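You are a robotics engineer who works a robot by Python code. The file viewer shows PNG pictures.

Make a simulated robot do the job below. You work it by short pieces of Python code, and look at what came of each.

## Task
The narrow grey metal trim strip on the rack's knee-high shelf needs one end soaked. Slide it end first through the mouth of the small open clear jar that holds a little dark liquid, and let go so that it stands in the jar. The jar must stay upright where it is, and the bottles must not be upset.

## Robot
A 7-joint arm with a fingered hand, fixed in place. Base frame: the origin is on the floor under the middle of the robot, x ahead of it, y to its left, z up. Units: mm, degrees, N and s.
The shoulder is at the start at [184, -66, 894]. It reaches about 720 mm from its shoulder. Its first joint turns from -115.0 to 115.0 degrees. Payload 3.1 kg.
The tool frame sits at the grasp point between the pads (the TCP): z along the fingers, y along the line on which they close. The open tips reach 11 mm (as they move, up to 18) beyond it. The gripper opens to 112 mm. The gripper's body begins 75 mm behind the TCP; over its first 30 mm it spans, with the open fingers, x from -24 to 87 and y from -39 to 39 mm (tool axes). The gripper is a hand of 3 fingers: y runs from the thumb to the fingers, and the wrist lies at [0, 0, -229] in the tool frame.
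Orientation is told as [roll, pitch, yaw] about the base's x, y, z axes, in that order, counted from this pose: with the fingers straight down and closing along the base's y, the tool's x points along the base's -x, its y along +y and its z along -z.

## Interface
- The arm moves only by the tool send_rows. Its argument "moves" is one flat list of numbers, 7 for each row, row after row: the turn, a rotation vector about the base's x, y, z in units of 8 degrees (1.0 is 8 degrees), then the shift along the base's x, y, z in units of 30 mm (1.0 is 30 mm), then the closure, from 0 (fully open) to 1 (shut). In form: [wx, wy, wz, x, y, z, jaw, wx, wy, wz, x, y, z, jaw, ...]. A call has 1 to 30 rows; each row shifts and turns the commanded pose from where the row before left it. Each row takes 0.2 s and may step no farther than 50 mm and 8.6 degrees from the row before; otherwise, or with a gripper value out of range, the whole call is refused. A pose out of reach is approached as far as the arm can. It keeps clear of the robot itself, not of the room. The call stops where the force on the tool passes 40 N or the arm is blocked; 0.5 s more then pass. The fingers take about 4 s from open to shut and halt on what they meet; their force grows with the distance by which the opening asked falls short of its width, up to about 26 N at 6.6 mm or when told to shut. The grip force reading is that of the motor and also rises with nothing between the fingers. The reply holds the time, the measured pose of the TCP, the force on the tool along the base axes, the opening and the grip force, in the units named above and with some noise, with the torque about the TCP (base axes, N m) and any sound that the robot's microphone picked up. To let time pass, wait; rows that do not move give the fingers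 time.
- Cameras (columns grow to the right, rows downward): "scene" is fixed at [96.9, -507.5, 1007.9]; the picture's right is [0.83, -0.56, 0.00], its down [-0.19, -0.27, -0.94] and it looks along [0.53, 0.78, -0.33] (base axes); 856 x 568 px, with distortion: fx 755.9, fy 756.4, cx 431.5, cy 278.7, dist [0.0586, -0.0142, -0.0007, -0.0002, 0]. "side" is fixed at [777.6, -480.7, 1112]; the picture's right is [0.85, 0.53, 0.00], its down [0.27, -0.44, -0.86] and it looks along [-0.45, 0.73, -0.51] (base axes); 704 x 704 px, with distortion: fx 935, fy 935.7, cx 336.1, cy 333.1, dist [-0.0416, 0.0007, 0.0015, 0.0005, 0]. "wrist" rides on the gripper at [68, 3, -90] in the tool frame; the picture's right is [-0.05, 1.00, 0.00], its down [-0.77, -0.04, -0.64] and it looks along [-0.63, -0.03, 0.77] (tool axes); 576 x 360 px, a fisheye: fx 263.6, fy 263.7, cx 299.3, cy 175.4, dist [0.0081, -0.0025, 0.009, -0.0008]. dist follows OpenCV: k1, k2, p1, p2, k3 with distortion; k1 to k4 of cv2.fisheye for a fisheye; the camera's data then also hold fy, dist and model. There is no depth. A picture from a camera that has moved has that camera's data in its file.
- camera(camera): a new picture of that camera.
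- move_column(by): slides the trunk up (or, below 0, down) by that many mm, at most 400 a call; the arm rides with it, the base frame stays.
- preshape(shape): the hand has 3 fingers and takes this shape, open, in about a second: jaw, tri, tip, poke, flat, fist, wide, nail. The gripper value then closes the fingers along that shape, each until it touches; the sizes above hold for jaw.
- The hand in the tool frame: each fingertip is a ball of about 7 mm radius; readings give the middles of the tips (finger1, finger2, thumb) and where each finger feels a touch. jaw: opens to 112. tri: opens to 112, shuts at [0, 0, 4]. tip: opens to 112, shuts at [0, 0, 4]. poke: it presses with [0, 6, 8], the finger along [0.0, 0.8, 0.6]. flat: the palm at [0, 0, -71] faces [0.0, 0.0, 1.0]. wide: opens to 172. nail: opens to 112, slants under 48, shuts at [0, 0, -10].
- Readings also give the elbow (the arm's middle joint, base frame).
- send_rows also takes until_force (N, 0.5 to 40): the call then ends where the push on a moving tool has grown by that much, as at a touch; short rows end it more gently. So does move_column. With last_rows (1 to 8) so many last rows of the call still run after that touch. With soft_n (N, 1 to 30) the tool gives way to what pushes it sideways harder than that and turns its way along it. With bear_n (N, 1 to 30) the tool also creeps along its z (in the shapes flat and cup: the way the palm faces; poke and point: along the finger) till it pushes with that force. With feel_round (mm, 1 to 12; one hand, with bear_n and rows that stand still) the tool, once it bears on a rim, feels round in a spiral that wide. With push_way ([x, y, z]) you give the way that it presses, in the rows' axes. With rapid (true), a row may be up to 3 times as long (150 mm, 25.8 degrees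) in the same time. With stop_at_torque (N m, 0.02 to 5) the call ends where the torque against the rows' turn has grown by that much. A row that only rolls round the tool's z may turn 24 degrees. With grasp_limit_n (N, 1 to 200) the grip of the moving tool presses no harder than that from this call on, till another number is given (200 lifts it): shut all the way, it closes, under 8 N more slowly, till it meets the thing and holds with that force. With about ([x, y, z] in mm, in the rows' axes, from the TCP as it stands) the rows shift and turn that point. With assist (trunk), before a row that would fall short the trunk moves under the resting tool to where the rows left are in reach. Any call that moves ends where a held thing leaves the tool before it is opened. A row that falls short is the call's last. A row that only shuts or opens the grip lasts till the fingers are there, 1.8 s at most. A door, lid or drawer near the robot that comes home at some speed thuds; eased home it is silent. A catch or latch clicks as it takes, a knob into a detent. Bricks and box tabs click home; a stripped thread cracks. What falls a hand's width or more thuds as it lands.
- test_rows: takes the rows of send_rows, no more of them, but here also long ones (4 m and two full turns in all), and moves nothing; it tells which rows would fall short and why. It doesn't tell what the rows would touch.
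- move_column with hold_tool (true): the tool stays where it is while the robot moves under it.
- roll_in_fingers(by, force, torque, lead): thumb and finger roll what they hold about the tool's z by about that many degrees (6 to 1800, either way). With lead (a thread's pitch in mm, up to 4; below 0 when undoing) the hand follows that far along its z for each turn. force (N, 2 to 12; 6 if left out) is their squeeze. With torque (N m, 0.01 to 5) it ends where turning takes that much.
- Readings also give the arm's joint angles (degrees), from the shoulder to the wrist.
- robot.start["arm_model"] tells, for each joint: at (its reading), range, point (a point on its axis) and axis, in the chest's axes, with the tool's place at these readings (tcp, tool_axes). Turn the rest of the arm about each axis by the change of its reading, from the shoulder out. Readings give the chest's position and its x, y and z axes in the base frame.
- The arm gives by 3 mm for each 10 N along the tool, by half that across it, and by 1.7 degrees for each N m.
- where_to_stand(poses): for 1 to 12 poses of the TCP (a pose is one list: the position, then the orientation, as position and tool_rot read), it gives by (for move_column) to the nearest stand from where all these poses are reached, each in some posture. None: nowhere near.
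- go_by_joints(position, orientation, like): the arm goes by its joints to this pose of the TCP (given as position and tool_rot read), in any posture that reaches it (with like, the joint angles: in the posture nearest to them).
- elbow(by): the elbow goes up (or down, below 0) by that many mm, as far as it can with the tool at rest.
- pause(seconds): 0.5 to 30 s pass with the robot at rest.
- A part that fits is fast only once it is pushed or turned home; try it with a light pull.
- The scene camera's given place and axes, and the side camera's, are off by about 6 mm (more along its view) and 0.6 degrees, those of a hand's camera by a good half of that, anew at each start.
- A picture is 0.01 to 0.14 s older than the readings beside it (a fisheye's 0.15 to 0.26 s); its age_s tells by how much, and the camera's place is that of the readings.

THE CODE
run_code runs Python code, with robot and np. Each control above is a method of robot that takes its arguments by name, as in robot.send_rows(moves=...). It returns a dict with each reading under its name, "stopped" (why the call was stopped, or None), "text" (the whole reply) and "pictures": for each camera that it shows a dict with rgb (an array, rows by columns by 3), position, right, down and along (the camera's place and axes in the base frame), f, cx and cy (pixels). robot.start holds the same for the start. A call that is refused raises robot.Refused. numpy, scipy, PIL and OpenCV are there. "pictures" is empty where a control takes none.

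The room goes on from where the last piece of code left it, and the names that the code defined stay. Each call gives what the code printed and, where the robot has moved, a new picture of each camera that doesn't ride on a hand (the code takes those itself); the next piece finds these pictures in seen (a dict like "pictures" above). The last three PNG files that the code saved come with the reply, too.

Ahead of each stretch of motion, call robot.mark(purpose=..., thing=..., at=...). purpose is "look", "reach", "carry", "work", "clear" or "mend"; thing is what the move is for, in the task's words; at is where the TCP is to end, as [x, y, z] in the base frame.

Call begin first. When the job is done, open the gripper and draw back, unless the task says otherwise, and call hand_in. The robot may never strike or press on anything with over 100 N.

Request:
begin()

```text
The code runs in /workdir/runs/start0.
time_s: 0.0
position: [414.1, 79.6, 894.8]
tool_rot: [0.1, -0.1, 0.0]
wrist_force: [1.1, 0.1, 0.1]
ft_torque: [0.0, 0.0, 0.0]
width: 112.2
finger_force: 0.0
shape: jaw
fingertips: [[9.9, 61.9, 5.3], [-10.3, 62.3, 4.5], [-1.3, -63.1, 3.9]]
joint angles: [28.1, -60.1, 2.3, 102.0, 0.0, 75.7, -57.9]
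elbow: [219.7, -44.8, 1149.9]
trunk travel left (down, up): [-491.0, 499.0]
chest position: [0.8, 1.3, 914.2]
chest axes: [[1.0, 0.0004, -0.0011], [-0.0004, 1.0, -0.0008], [0.0011, 0.0008, 1.0]]
at 0 s; pictures: scene, side
```

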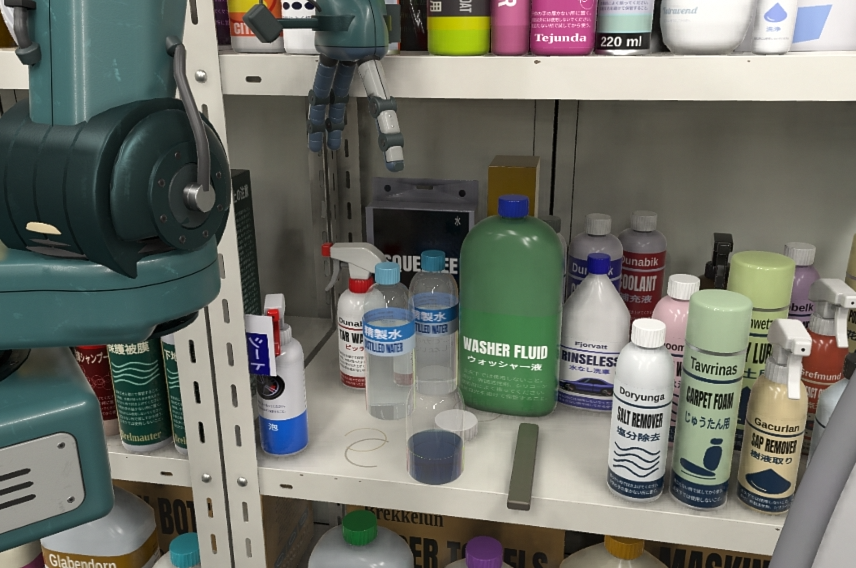

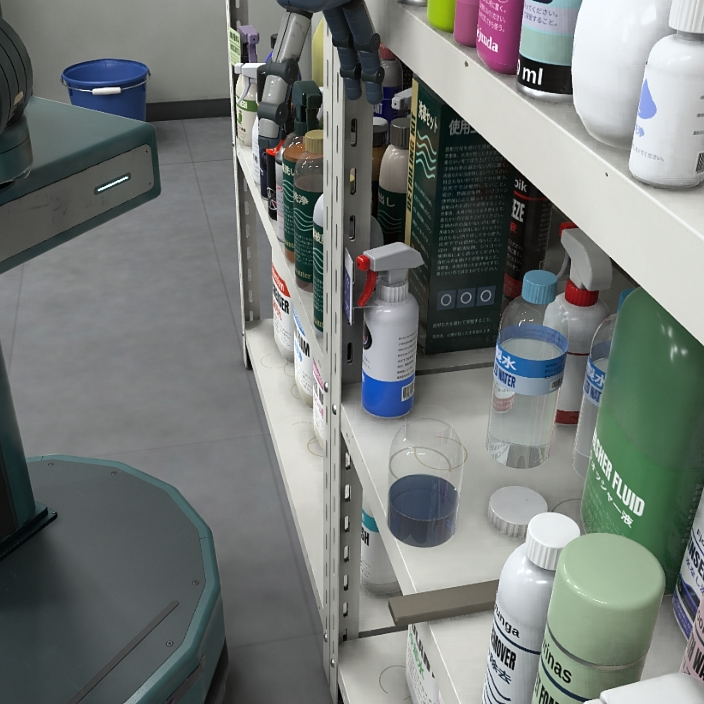

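```python
import cv2, json
from PIL import Image
print(robot.start.keys())
print(robot.start['arm_model'])
P0 = robot.start['pictures']
for k,v in P0.items():
    print(k,{a:b for a,b in v.items() if a!='rgb'})
w = robot.camera(camera='wrist')
print(w['text'])
W0=w['pictures']['wrist']
print({a:b for a,b in W0.items() if a!='rgb'})
def crop(p,box,s,name):
    im=Image.fromarray(p['rgb'] if isinstance(p,dict) else p).crop(box)
    im=im.resize((im.width*s,im.height*s),Image.BICUBIC); im.save(name)
crop(P0['scene'],(380,370,570,530),6,'a.png')
crop(P0['side'],(360,400,580,650),4,'b.png')
crop(W0,(0,0,576,360),2,'c.png')
```

```text
dict_keys(['stopped', 'text', 'time_s', 'position', 'tool_rot', 'wrist_force', 'ft_torque', 'width', 'finger_force', 'shape', 'fingertips', 'joint angles', 'elbow', 'trunk travel left (down, up)', 'chest position', 'chest axes', 'pictures', 'arm_model'])
{'at': [28.08, -60.15, 2.33, 101.97, -0.03, 75.69, -57.91], 'range': [[-112.0, 112.0], [-135.0, 135.0], [-18.0, 155.0], [2.0, 147.0], [-164.0, 164.0], [-115.0, 115.0], [-172.0, 172.0]], 'point': [[59.1, -0.7, -99.8], [182.5, -66.6, -19.7], [182.5, -66.7, 0.3], [218.7, -44.0, 234.3], [285.3, -2.3, 248.8], [412.2, 77.2, 210.9], [412.3, 77.3, 140.9]], 'axis': [[0.0011, 0.0008, -1.0], [0.0011, 0.0008, -1.0], [-0.531, 0.8474, 0.0001], [-0.531, 0.8474, 0.0001], [0.8214, 0.5147, -0.2455], [-0.5311, 0.8473, -0.0003], [0.0016, 0.0006, -1.0]], 'slides': [False, False, False, False, False, False, False], 'tcp': [412.6, 77.4, -17.9], 'tool_axes': [[-1.0, 0.0001, -0.0016], [0.0001, 1.0, 0.0006], [0.0016, 0.0006, -1.0]]}
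scene {'position': array([  96.9, -507.5, 1007.9]), 'right': array([ 0.8268, -0.5625,  0.    ]), 'down': array([-0.1853, -0.2723, -0.9442]), 'along': array([ 0.5311,  0.7807, -0.3294]), 'f': 755.9, 'cx': 431.5, 'cy': 278.7, 'fy': 756.4, 'dist': array([ 0.0586, -0.0142, -0.0007, -0.0002,  0.    ]), 'model': 'radial', 'age_s': 0.045}
wrist {'position': array([345.4,  81.3, 984.3]), 'right': array([ 0.0474,  0.9989, -0.001 ]), 'down': array([ 0.7709, -0.036 ,  0.6359]), 'along': array([ 0.6351, -0.0309, -0.7717]), 'f': 263.6, 'cx': 299.3, 'cy': 175.4, 'fy': 263.7, 'dist': array([ 0.0081, -0.0025,  0.009 , -0.0008]), 'model': 'fisheye', 'age_s': 0.224}
side {'position': array([ 777.6, -480.7, 1112. ]), 'right': array([0.8493, 0.528 , 0.    ]), 'down': array([ 0.2705, -0.4352, -0.8588]), 'along': array([-0.4534,  0.7293, -0.5124]), 'f': 935.0, 'cx': 336.1, 'cy': 333.1, 'fy': 935.7, 'dist': array([-0.0416,  0.0007,  0.0015,  0.0005,  0.    ]), 'model': 'radial', 'age_s': 0.026}
taken
{'position': array([345.4,  81.3, 984.3]), 'right': array([ 0.0474,  0.9989, -0.001 ]), 'down': array([ 0.7709, -0.036 ,  0.6359]), 'along': array([ 0.6351, -0.0309, -0.7717]), 'f': 263.6, 'cx': 299.3, 'cy': 175.4, 'fy': 263.7, 'dist': array([ 0.0081, -0.0025,  0.009 , -0.0008]), 'model': 'fisheye', 'age_s': 0.224}
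at 0 s; pictures: a.png, b.png, c.png
```

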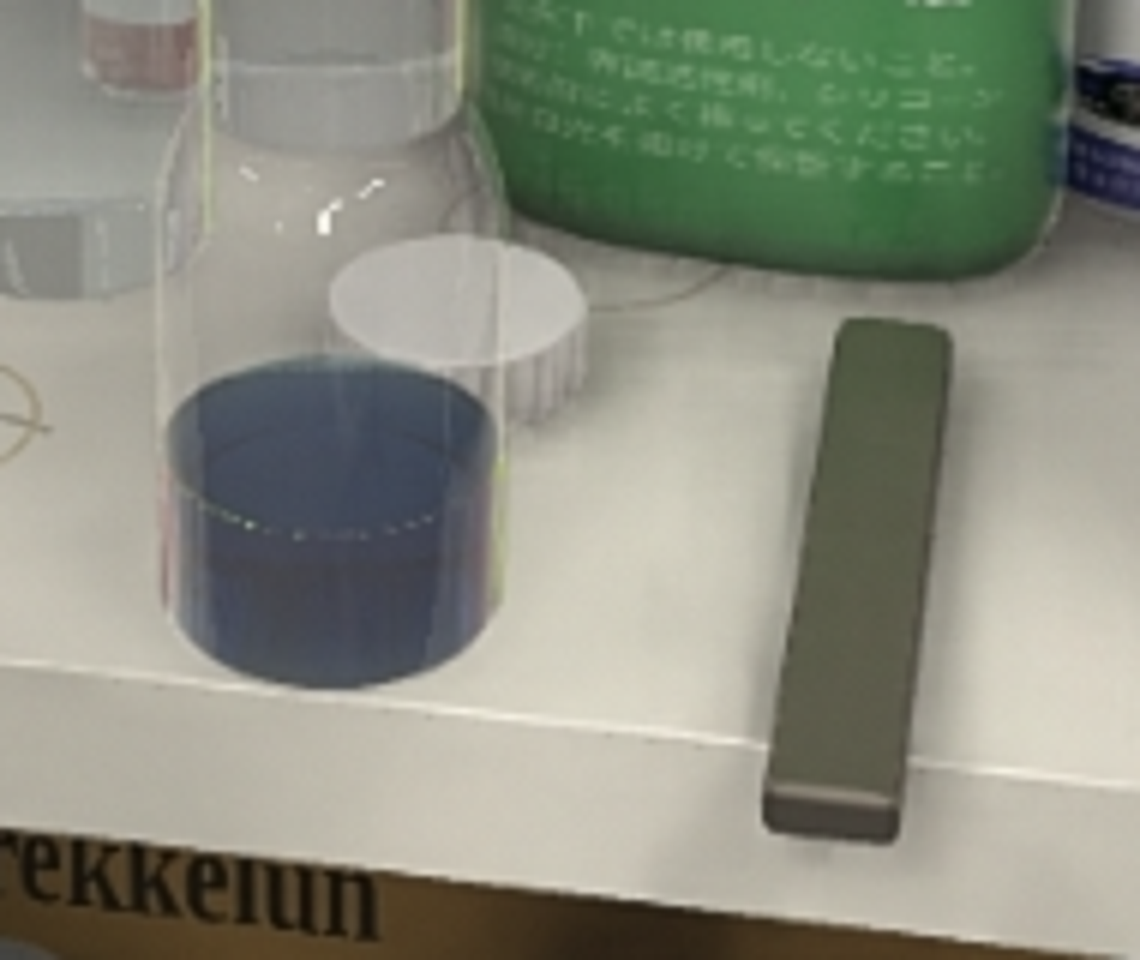

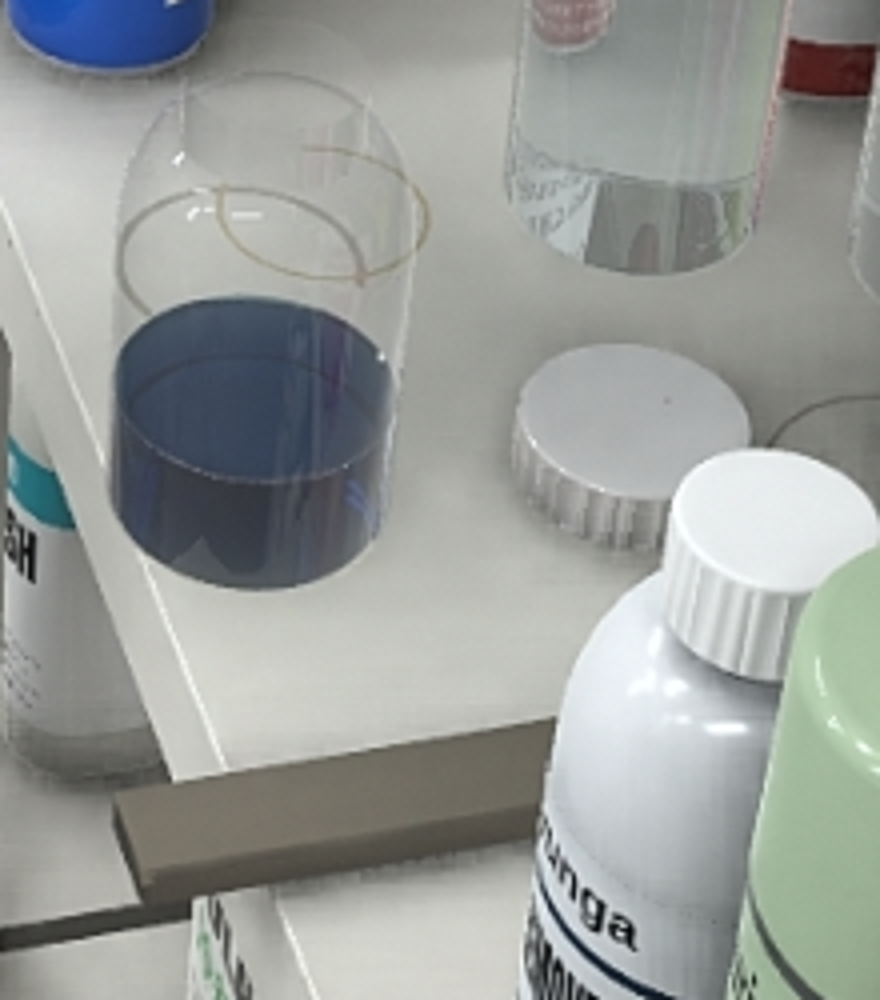

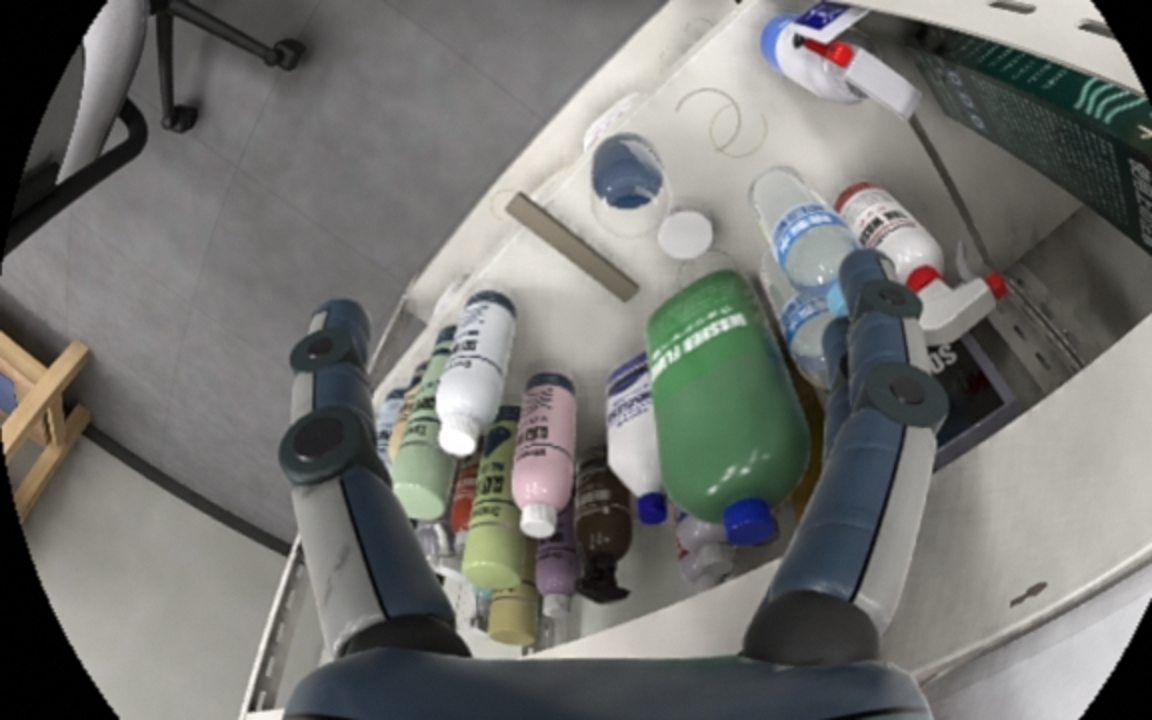

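```python
def Kof(p): return np.array([[p['f'],0,p['cx']],[0,p['fy'],p['cy']],[0,0,1.]])
def Rof(p):
    R=np.array([p['right'],p['down'],p['along']],float)
    u,s,vt=np.linalg.svd(R); return u@vt
def ray(p,uv):
    pt=np.array([[uv]],float)
    if p['model']=='fisheye': n=cv2.fisheye.undistortPoints(pt,Kof(p),np.array(p['dist'],float))
    else: n=cv2.undistortPoints(pt,Kof(p),np.array(p['dist'],float))
    d=Rof(p).T@np.array([n[0,0,0],n[0,0,1],1.]); return np.array(p['position'],float),d/np.linalg.norm(d)
def proj(p,X):
    X=np.atleast_2d(np.array(X,float)); c=(X-p['position'])@Rof(p).T
    if p['model']=='fisheye': uv,_=cv2.fisheye.projectPoints(c.reshape(-1,1,3),np.zeros(3),np.zeros(3),Kof(p),np.array(p['dist'],float))
    else: uv,_=cv2.projectPoints(c.reshape(-1,1,3),np.zeros(3),np.zeros(3),Kof(p),np.array(p['dist'],float))
    return uv.reshape(-1,2)
def tri(*obs):
    A=np.zeros((3,3));b=np.zeros(3);rs=[]
    for p,uv in obs:
        o,d=ray(p,uv);M=np.eye(3)-np.outer(d,d);A+=M;b+=M@o;rs.append((o,M))
    X=np.linalg.solve(A,b); return X.round(1),[round(float(np.linalg.norm(M@(X-o))),1) for o,M in rs]
def onz(p,uv,z):
    o,d=ray(p,uv); return (o+d*(z-o[2])/d[2]).round(1)
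S,D=P0['scene'],P0['side']
sc=lambda x,y:(380+x/6-.5,370+y/6-.5)
sd=lambda x,y:(360+x/4-.5,400+y/4-.5)
wr=lambda x,y:(x/2-.5,y/2-.5)
print('near left top',tri((S,sc(765,785)),(D,sd(113,793)),(W0,wr(520,191))),tri((S,sc(765,785)),(D,sd(113,793))))
print('near right top',tri((S,sc(900,797)),(D,sd(143,878)),(W0,wr(505,209))),tri((S,sc(900,797)),(D,sd(143,878))))
print('far left top',tri((S,sc(840,318)),(W0,wr(640,288))))
print('far right top',tri((S,sc(952,324)),(W0,wr(626,303))))
print('lid',tri((S,sc(458,300)),(D,sd(633,421)),(W0,wr(686,235))),tri((S,sc(458,300)),(D,sd(633,421))))
print('liquid',tri((S,sc(333,447)),(D,sd(254,388)),(W0,wr(628,178))),tri((S,sc(333,447)),(D,sd(254,388))))
print('salt cap',tri((S,(649,324)),(D,(553,527)),(W0,wr(459,441))))
print('water cap',tri((S,(387,266)),(D,(540,276))))
print('washer cap',tri((S,(513,199)),(W0,wr(750,528))))
print('green can',tri((S,(721,299)),(D,(612,565))))
crop(S,(395,360,480,495),8,'a.png')
crop(D,(375,395,480,560),6,'b.png')
crop(W0,(240,50,370,160),8,'c.png')
```

```text
near left top (array([527.4,  -1.5, 537.1]), [6.1, 3.1, 5.6]) (array([529.9,  -5.1, 541.3]), [3.1, 3.1])
near right top (array([543.7, -17.9, 537.5]), [5.8, 2.7, 5.2]) (array([545.9, -21.6, 542. ]), [2.8, 2.8])
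far left top (array([638.6, 106.3, 536.4]), [5.2, 5.2])
far right top (array([656.3,  91.9, 536.2]), [5.0, 5.0])
lid (array([575.6, 151.3, 543.6]), [4.4, 4.0, 4.6]) (array([577.7, 149.4, 546.1]), [3.3, 3.3])
liquid (array([507.7,  96.6, 562.3]), [4.6, 3.8, 2.7]) (array([509. ,  94.6, 564.2]), [3.8, 3.8])
salt cap (array([663.6, -49.2, 715.2]), [5.5, 4.1, 6.4])
water cap (array([541.1, 244. , 724.6]), [4.4, 4.4])
washer cap (array([674.3, 172.3, 795.6]), [4.6, 4.6])
green can (array([711.3, -96.6, 750.2]), [2.3, 2.3])
at 0 s; pictures: a.png, b.png, c.png
```

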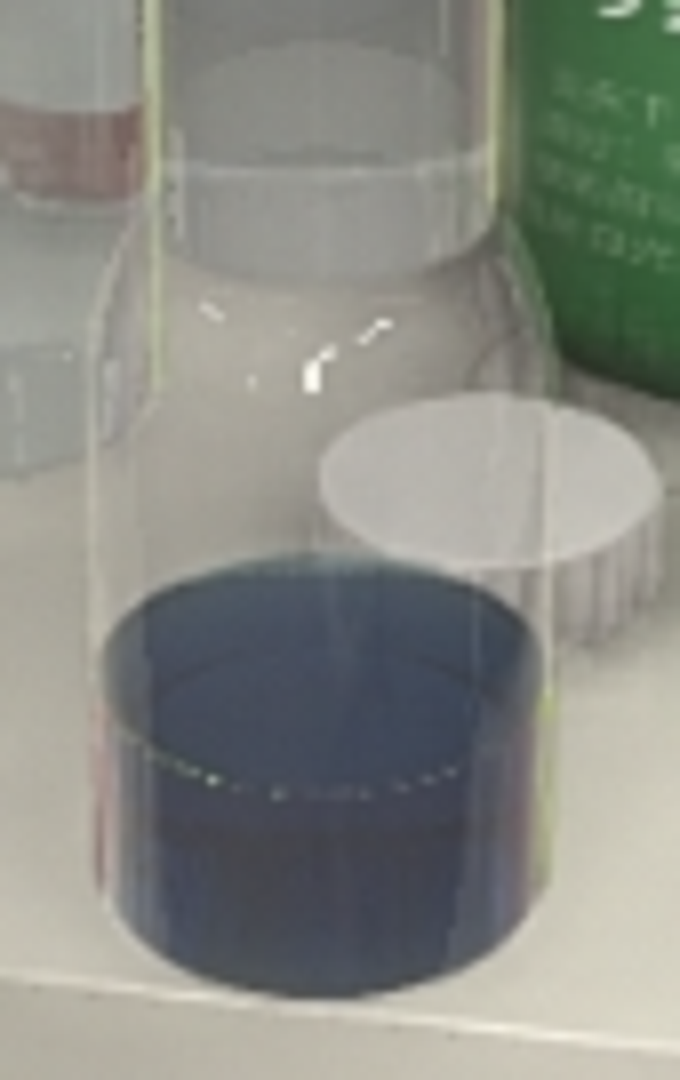

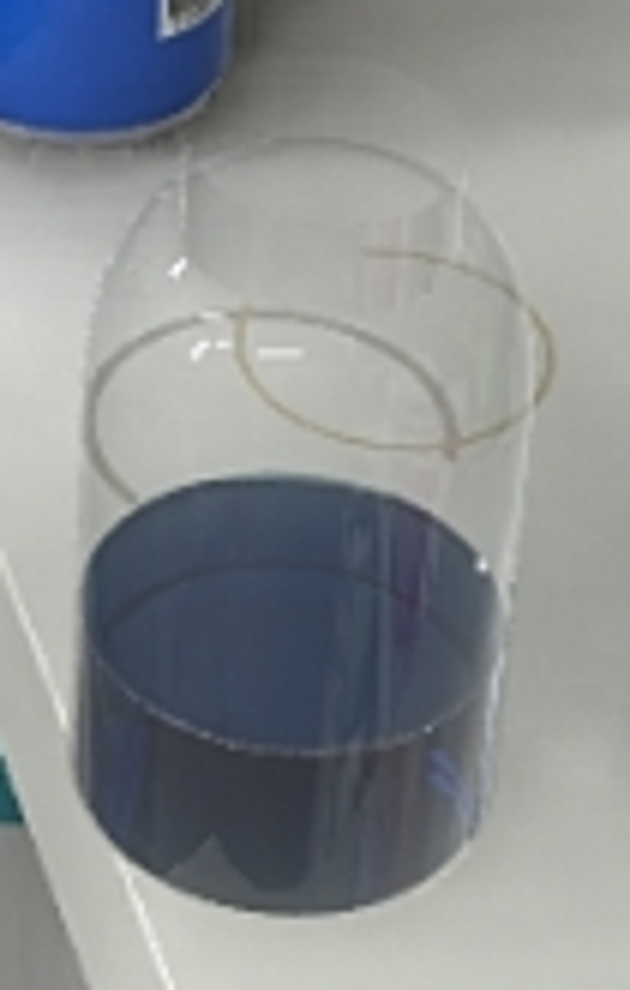

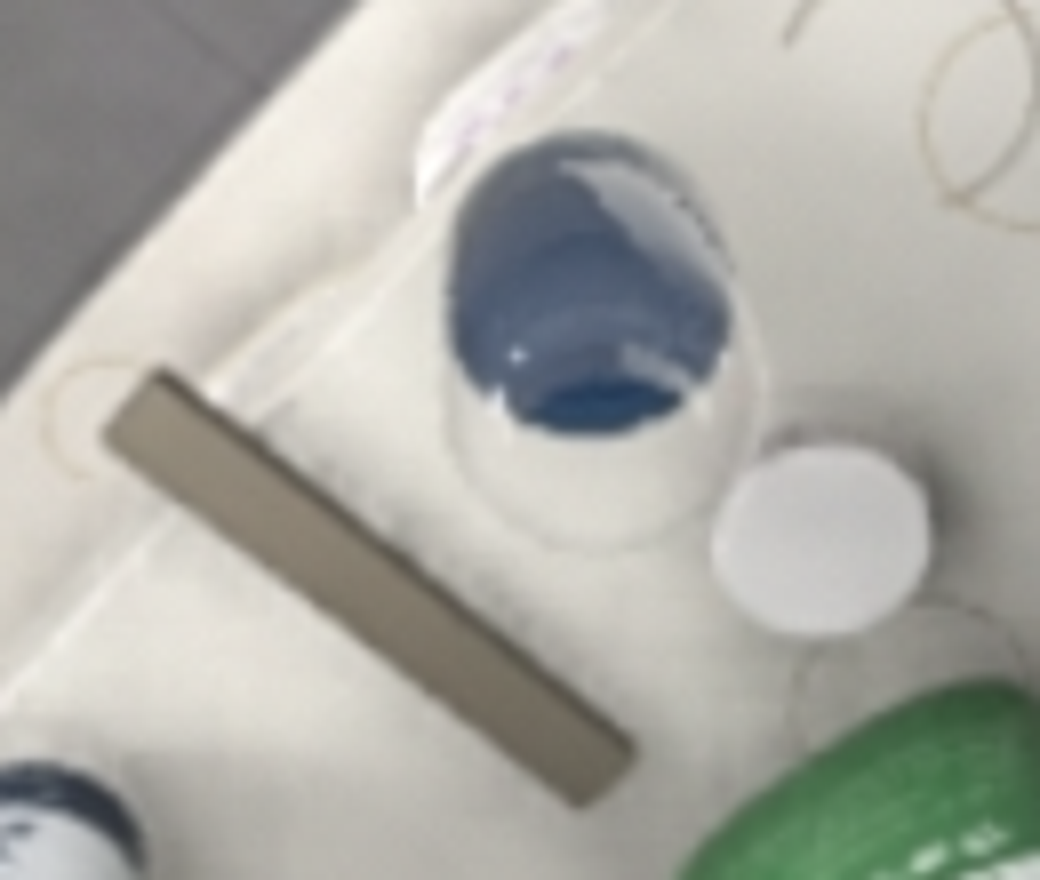

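```python
crop(S,(280,90,430,190),8,'a.png')
crop(D,(240,50,400,170),7,'b.png')
crop(W0,(130,0,530,300),3,'c.png')
from scipy.spatial.transform import Rotation as Rot
R0=np.diag([-1.,1,-1])
def toolR(rpy): return Rot.from_euler('xyz',rpy,degrees=True).as_matrix()@R0
def rpyof(R): return Rot.from_matrix(R@R0.T).as_euler('xyz',degrees=True)
st=robot.start
tips=np.array(st['position'])+np.array(st['fingertips'])@toolR(st['tool_rot']).T
print(tips)
print((proj(S,tips)+.5-[280,90])*8)
print((proj(D,tips)+.5-[240,50])*7)
print((proj(W0,tips)+.5-[130,0])*3)
```

```text
[[404.20907675 141.50915596 889.59077306]
 [424.4076485  141.90775909 890.42672438]
 [415.406997    16.50690289 890.79215075]]
[[265.9377628  468.55104875]
 [419.3579481  445.41274858]
 [907.57073173 617.88344026]]
[[777.3160457  384.44514591]
 [934.27939078 404.94315852]
 [216.51723576 716.10092343]]
[[923.62377119 415.56043529]
 [897.46306181 521.87275873]
 [131.58131752 508.20854514]]
at 0 s; pictures: a.png, b.png, c.png
```

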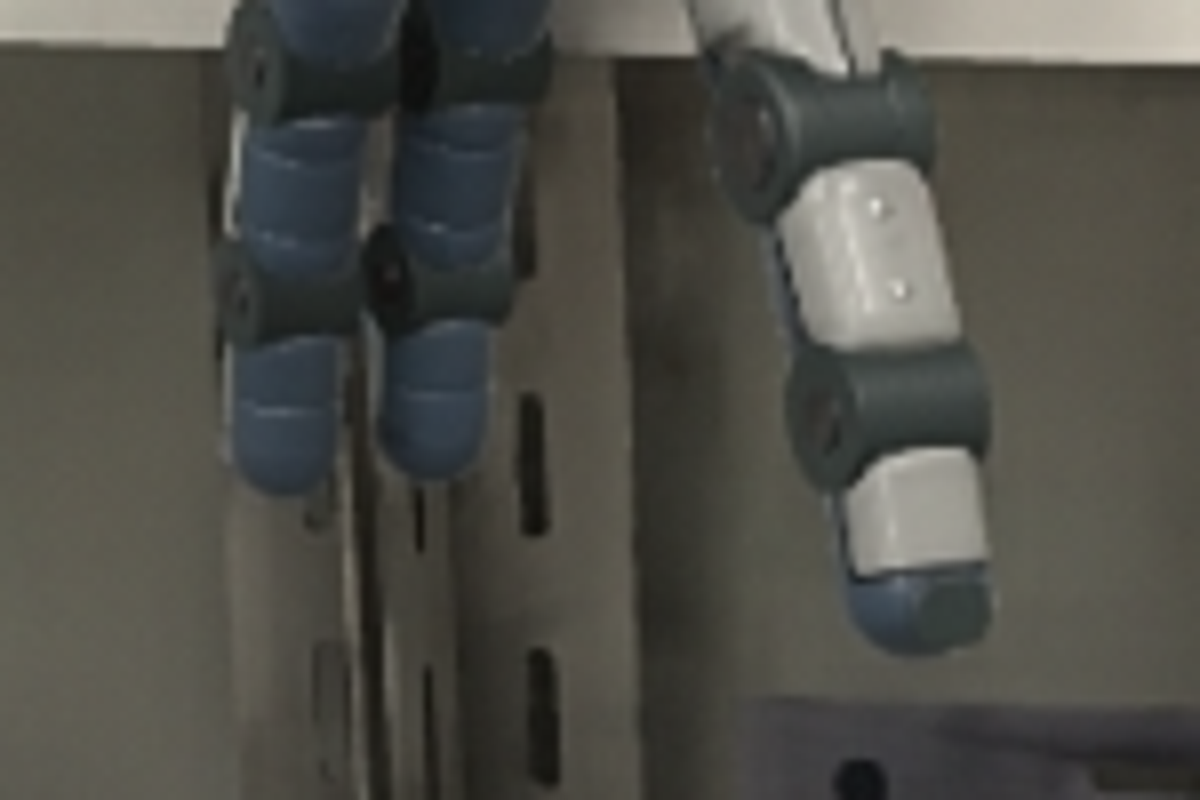

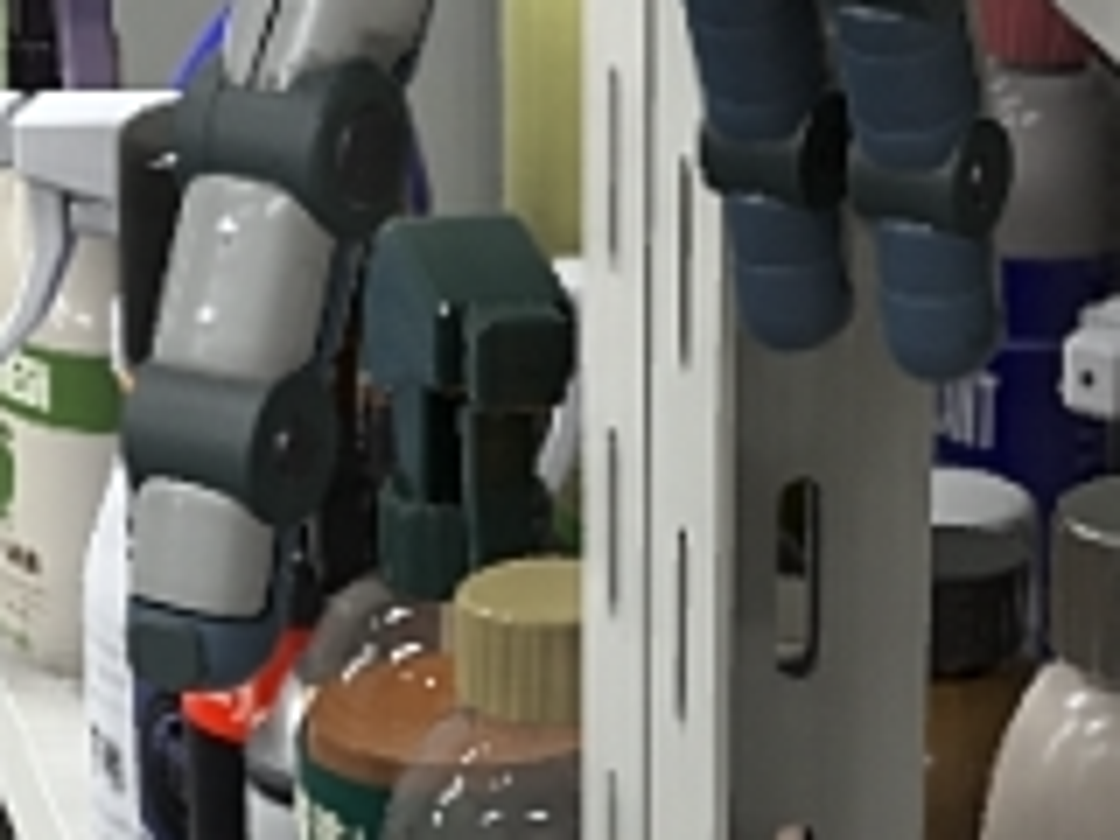

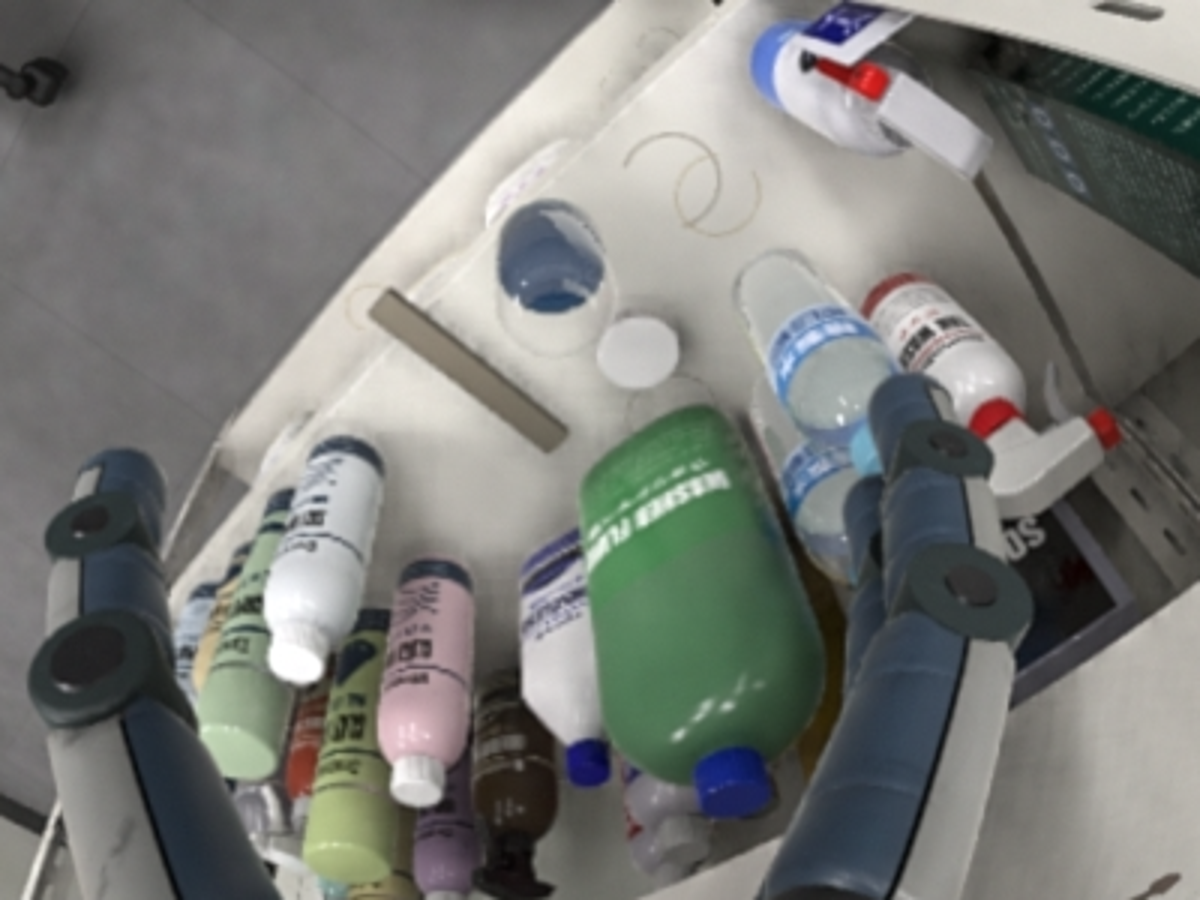

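```python
crop(S,(240,230,440,490),5,'a.png')
crop(D,(330,210,630,490),4,'b.png')
crop(S,(480,180,820,360),4,'c.png')
```

```text
at 0 s; pictures: a.png, b.png, c.png
```

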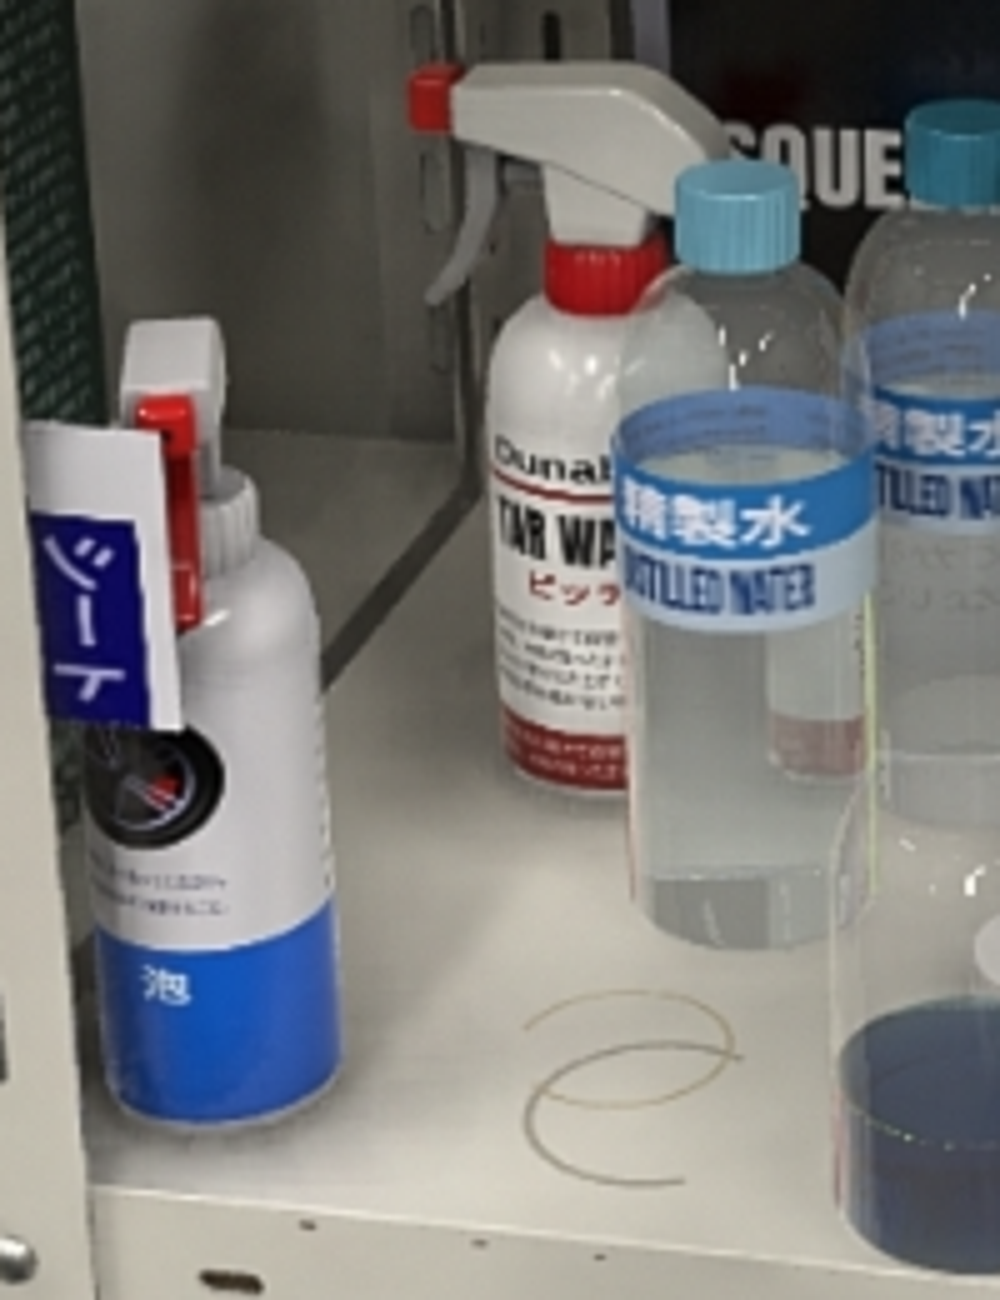

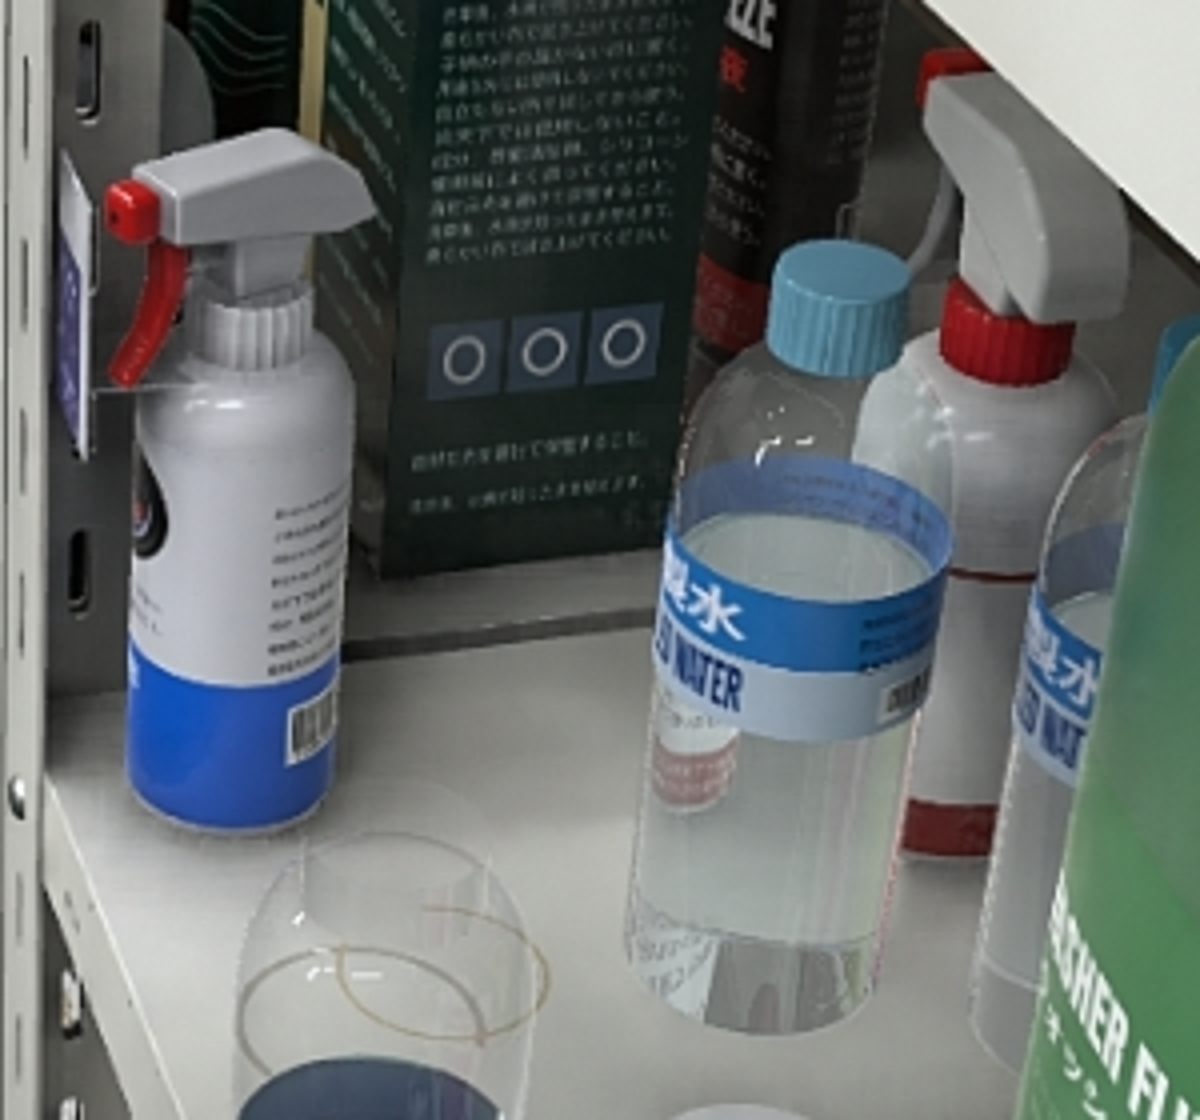

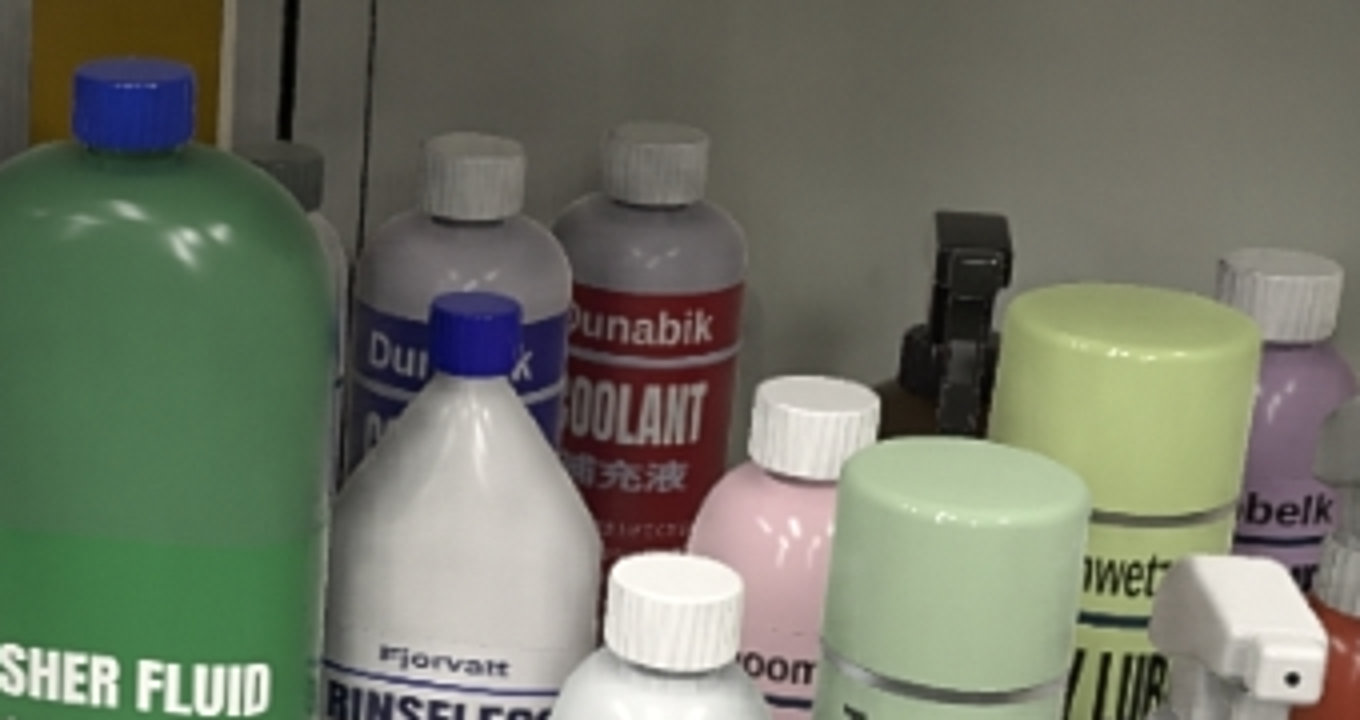

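```python
from scipy.optimize import least_squares
def C(x0,y0,s): return lambda x,y:(x0+x/s-.5,y0+y/s-.5)
s1=C(280,90,8); d1=C(240,50,7); w1=C(130,0,3); s2=C(240,230,5); d2=C(330,210,4); s3=C(480,180,4); w2=C(240,50,8); d3=C(375,395,6); s4=C(395,360,8)
pts={
'nl':{'S':sc(765,785),'D':sd(113,793),'W':w2(155,372)},
'nr':{'S':sc(900,797),'D':sd(143,878),'W':w2(99,436)},
'fl':{'S':sc(840,316),'W':w2(637,754)},
'fr':{'S':sc(952,324),'W':w2(581,813)},
'lid':{'S':sc(458,300),'D':sd(633,421),'W':w2(822,545)},
'liq':{'S':s4(322,675),'D':d3(292,613)},
'salt':{'S':s3(676,574),'D':sd(776,521),'W':w1(296,664)},
'water':{'S':s2(737,178),'D':d2(842,269)},
'ring1':{'S':s2(731,1053),'D':d3(452,441),'W':w1(691,223)},
'ring2':{'S':s2(541,1092),'D':d3(243,316),'W':w1(710,153)},
'ring3':{'S':s2(523,1031),'D':d3(365,253),'W':w1(754,172)},
'ring4':{'S':s2(685,1181),'W':w1(625,167)},
'noz':{'S':s2(437,97),'W':w1(1104,428),'D':d2(950,78)},
'noz2':{'S':s2(165,425),'D':d2(132,212),'W':w1(872,81)},
'pink':{'S':s3(816,394),'W':w1(417,792)},
'washer':{'S':s3(134,72),'W':w1(736,797)},
'rins':{'S':s3(476,304),'W':w1(588,775)},
}
known=[('S',s1(283,447),tips[0]),('S',s1(433,430),tips[1]),('S',s1(912,592),tips[2]),
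('D',d1(795,297),tips[0]),('D',d1(942,325),tips[1]),('D',d1(205,622),tips[2]),
('W',w1(908,412),tips[0]),('W',w1(122,492),tips[2])]
cams={'S':S,'D':D,'W':W0}
def adj(p,x):
    q=dict(p);R=Rof(p);q['position']=np.array(p['position'])+R.T@x[:3]
    R2=Rot.from_rotvec(np.radians(x[3:6])).as_matrix()@R
    q['right'],q['down'],q['along']=R2;return q
names=list(pts)
X0=np.array([tri(*[(cams[c],uv) for c,uv in pts[n].items()])[0] for n in names])
def res(x):
    cs={c:adj(cams[c],x[6*i:6*i+6]) for i,c in enumerate('SDW')}
    X=x[18:].reshape(-1,3);r=[]
    for n,Xi in zip(names,X):
        for c,uv in pts[n].items(): r+=list((proj(cs[c],Xi)[0]-uv)/(1.2 if n.startswith('noz') else .5))
    for c,uv,Xk in known: r+=list((proj(cs[c],Xk)[0]-uv)/(3 if c=='W' else 1.2))
    for i,c in enumerate('SDW'):
        k=.55 if c=='W' else 1
        r+=list(x[6*i:6*i+6]/(k*np.array([3.5,3.5,6,.35,.35,.35])))
    return np.array(r)
o=least_squares(res,np.r_[np.zeros(18),X0.ravel()],loss='soft_l1')
print(o.cost,o.x[:18].reshape(3,6).round(2))
cal={c:o.x[6*i:6*i+6] for i,c in enumerate('SDW')}
S1,D1,W1=[adj(cams[c],cal[c]) for c in 'SDW']
XX=dict(zip(names,o.x[18:].reshape(-1,3)))
for n in names: print(n,XX[n].round(1))
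print(res(o.x).round(1))
```

```text
11.808306409180371 [[-0.96  1.71  0.31  0.13  0.15 -0.61]
 [ 0.68  3.16  4.59  0.4   0.07  0.11]
 [ 1.28  1.61 -2.09  0.14 -0.07  0.17]]
nl [528.9  -1.1 531. ]
nr [545.  -17.3 531.3]
fl [639.9 109.1 532.5]
fr [657.4  94.6 531.8]
lid [576.9 153.8 536.3]
liq [507.8  99.2 554.4]
salt [665.5 -49.7 711.4]
water [540.1 246.  717.7]
ring1 [494.5 185.2 521.1]
ring2 [449.6 196.5 520.7]
ring3 [459.3 223.6 520.4]
ring4 [458.7 144.8 520.6]
noz [521.4 369.5 711.4]
noz2 [376.5 211.6 702.9]
pink [784.1   3.1 719.5]
washer [678.6 177.1 794.6]
rins [762.5 111.9 722.5]
[ 0.  -0.  -0.3  0.1  0.4  0.4 -0.3  0.5  0.1 -0.2 -0.4  1.2 -0.3  0.2
 -0.2  0.8 -0.1  0.1 -0.1  0.2  0.4 -0.2  0.1 -0.1  0.1 -1.  -0.1 -0.2
 -0.   0.2 -0.1  0.1  0.  -0.  -0.1  0.2 -0.  -0.  -0.   0.  -0.7 -0.2
  0.2  0.2 -0.8  0.1  0.4  0.  -0.5  0.1  1.1  0.3  0.4  0.1  0.2 -0.2
 -0.  -1.1  0.3 -0.1  0.2 -0.4  0.  -0.2 -0.  -0.2  0.   0.1  0.2  0.3
  0.2 -0.3 -0.1 -0.2  0.1 -0.1  0.  -0.2 -0.2  0.3 -0.1  0.5  0.1 -0.2
  0.1 -0.4 -0.5  0.2 -0.2 -0.6  1.1 -0.3 -1.5  0.2 -0.1 -0.7  1.3  0.6
  0.1 -0.7  0.9  0.4 -0.3  0.5  0.1  0.4  0.4 -1.7  0.2  0.9  0.8  1.1
  0.2  0.3  0.7  0.8 -0.6  0.7 -0.3  0.9]
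at 0 s; pictures: none, as the robot has not moved
```

```python
ZS=520.7
e=[onz(S1,sc(0,661),ZS),onz(S1,sc(1140,784),ZS),onz(D1,sd(0,205),ZS),onz(D1,sd(225,770),ZS),onz(S1,s2(90,1184),ZS),onz(S1,(775,532),ZS)]
print(np.array(e))
e=np.array(e)[:,:2];m=e.mean(0);u,s,vt=np.linalg.svd(e-m);print(m,vt,np.degrees(np.arctan2(vt[1,1],vt[1,0])),(e-m)@vt[1])
nin=vt[1]*np.sign(vt[1,0]); tl=np.array([-nin[1],nin[0]]); E0=m
def sh(X): X=np.array(X);return np.array([(X[:2]-E0)@nin,(X[:2]-E0)@tl,X[2]]).round(1)
for n in names: print(n,sh(XX[n]))
def onfront(p,uv,off=0):
    o,d=ray(p,uv);t=(off-(o[:2]-E0)@nin)/(d[:2]@nin);return o+d*t
for uv in [(230,94),(500,98),(850,100),(230,53),(500,55),(850,53)]: print('S',uv,sh(onfront(S1,uv)))
for uv in [(561,210),(703,333),(410,70)]: print('D',uv,sh(onfront(D1,uv)))
for uv in [sc(0,828),sc(1140,958),(225,150),(258,460),(272,320),(276,375)]: print('S low',uv,sh(onfront(S1,uv)))
print('tcp',sh(st['position']),'shoulder',sh([184,-66,894]),'base',sh([0,0,0]))
print('mouth',tri((S1,s4(322,103)),(D1,d3(326,142))))
def circ(c,r,z): a=np.linspace(0,2*np.pi,40);return np.c_[c[0]+r*np.cos(a),c[1]+r*np.sin(a),np.full(40,z)]
def over(p,box,s,name,sets,enh=None):
    im=Image.fromarray(p['rgb']).crop(box);im=np.array(im.resize((im.width*s,im.height*s),Image.BICUBIC))
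    if enh: im=np.clip((im.astype(float)-enh[0])*255/(enh[1]-enh[0]),0,255).astype(np.uint8)
    for X in sets:
        for q in (proj(p,X)+.5-box[:2])*s: cv2.circle(im,(int(round(q[0])),int(round(q[1]))),2,(255,0,0),-1)
    Image.fromarray(im).save(name)
J=np.array([507.8,99.2])
sets=[circ(J,32,ZS+1),circ(J,31,554.4),circ(J,20,630)]
over(S1,(395,350,480,495),7,'a.png',sets,(60,200))
over(D1,(375,395,480,560),6,'b.png',sets,(130,200))
over(W1,(280,50,350,140),10,'c.png',sets,(150,240))
```

```text
[[ 447.4  119.3  520.7]
 [ 592.2  -27.2  520.7]
 [ 405.4  162.1  520.7]
 [ 541.2   25.4  520.7]
 [ 347.8  222.5  520.7]
 [ 721.  -176.5  520.7]]
[509.16666667  54.26666667] [[ 0.6863449  -0.72727621]
 [-0.72727621 -0.6863449 ]] -136.65853246228187 [ 0.28613085 -4.47393713  1.45617013 -3.48459193  1.89204813  4.32417995]
nl [-23.7 -53.8 531. ]
nr [-23.1 -76.6 531.3]
fl [132.7 -49.9 532.5]
fr [135.5 -72.4 531.8]
lid [117.6  26.  536.3]
liq [ 29.9  33.6 554.4]
salt [  42.3 -183.   711.4]
water [154.1 118.2 717.7]
ring1 [ 79.2 105.3 521.1]
ring2 [ 54.4 144.3 520.7]
ring3 [ 79.9 157.4 520.4]
ring4 [ 25.4 100.5 520.6]
noz [225.2 220.9 711.4]
noz2 [ 11.5 205.4 702.9]
pink [ 164.8 -226.   719.5]
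washer [207.5 -27.  794.6]
rins [ 223.8 -132.   722.5]
S (230, 94) [ -0.  223.4 933.3]
S (500, 98) [ -0.  -35.8 933.3]
S (850, 100) [  -0.  -316.5  932.9]
S (230, 53) [ -0.  219.1 970.6]
S (500, 55) [ -0.  -35.  969.6]
S (850, 53) [  -0.  -310.5  968.7]
D (561, 210) [  -0.  -221.3  941.8]
D (703, 333) [  -0.  -337.4  947.9]
D (410, 70) [ -0.   28.3 935.3]
S low (379.5, 507.5) [ -0.   91.  484.3]
S low (569.5, 529.1666666666666) [  -0.  -117.9  488.2]
S low (225, 150) [  0.  234.8 879.8]
S low (258, 460) [ -0.  232.7 527.8]
S low (272, 320) [ -0.  201.3 701.9]
S low (276, 375) [ -0.  202.1 637.5]
tcp [-51.8  83.7 894.8] shoulder [-319.   135.7  894. ] base [-407.6  310.     0. ]
mouth (array([508.7,  98.6, 641.6]), [0.4, 0.4])
at 0 s; pictures: a.png, b.png, c.png
```

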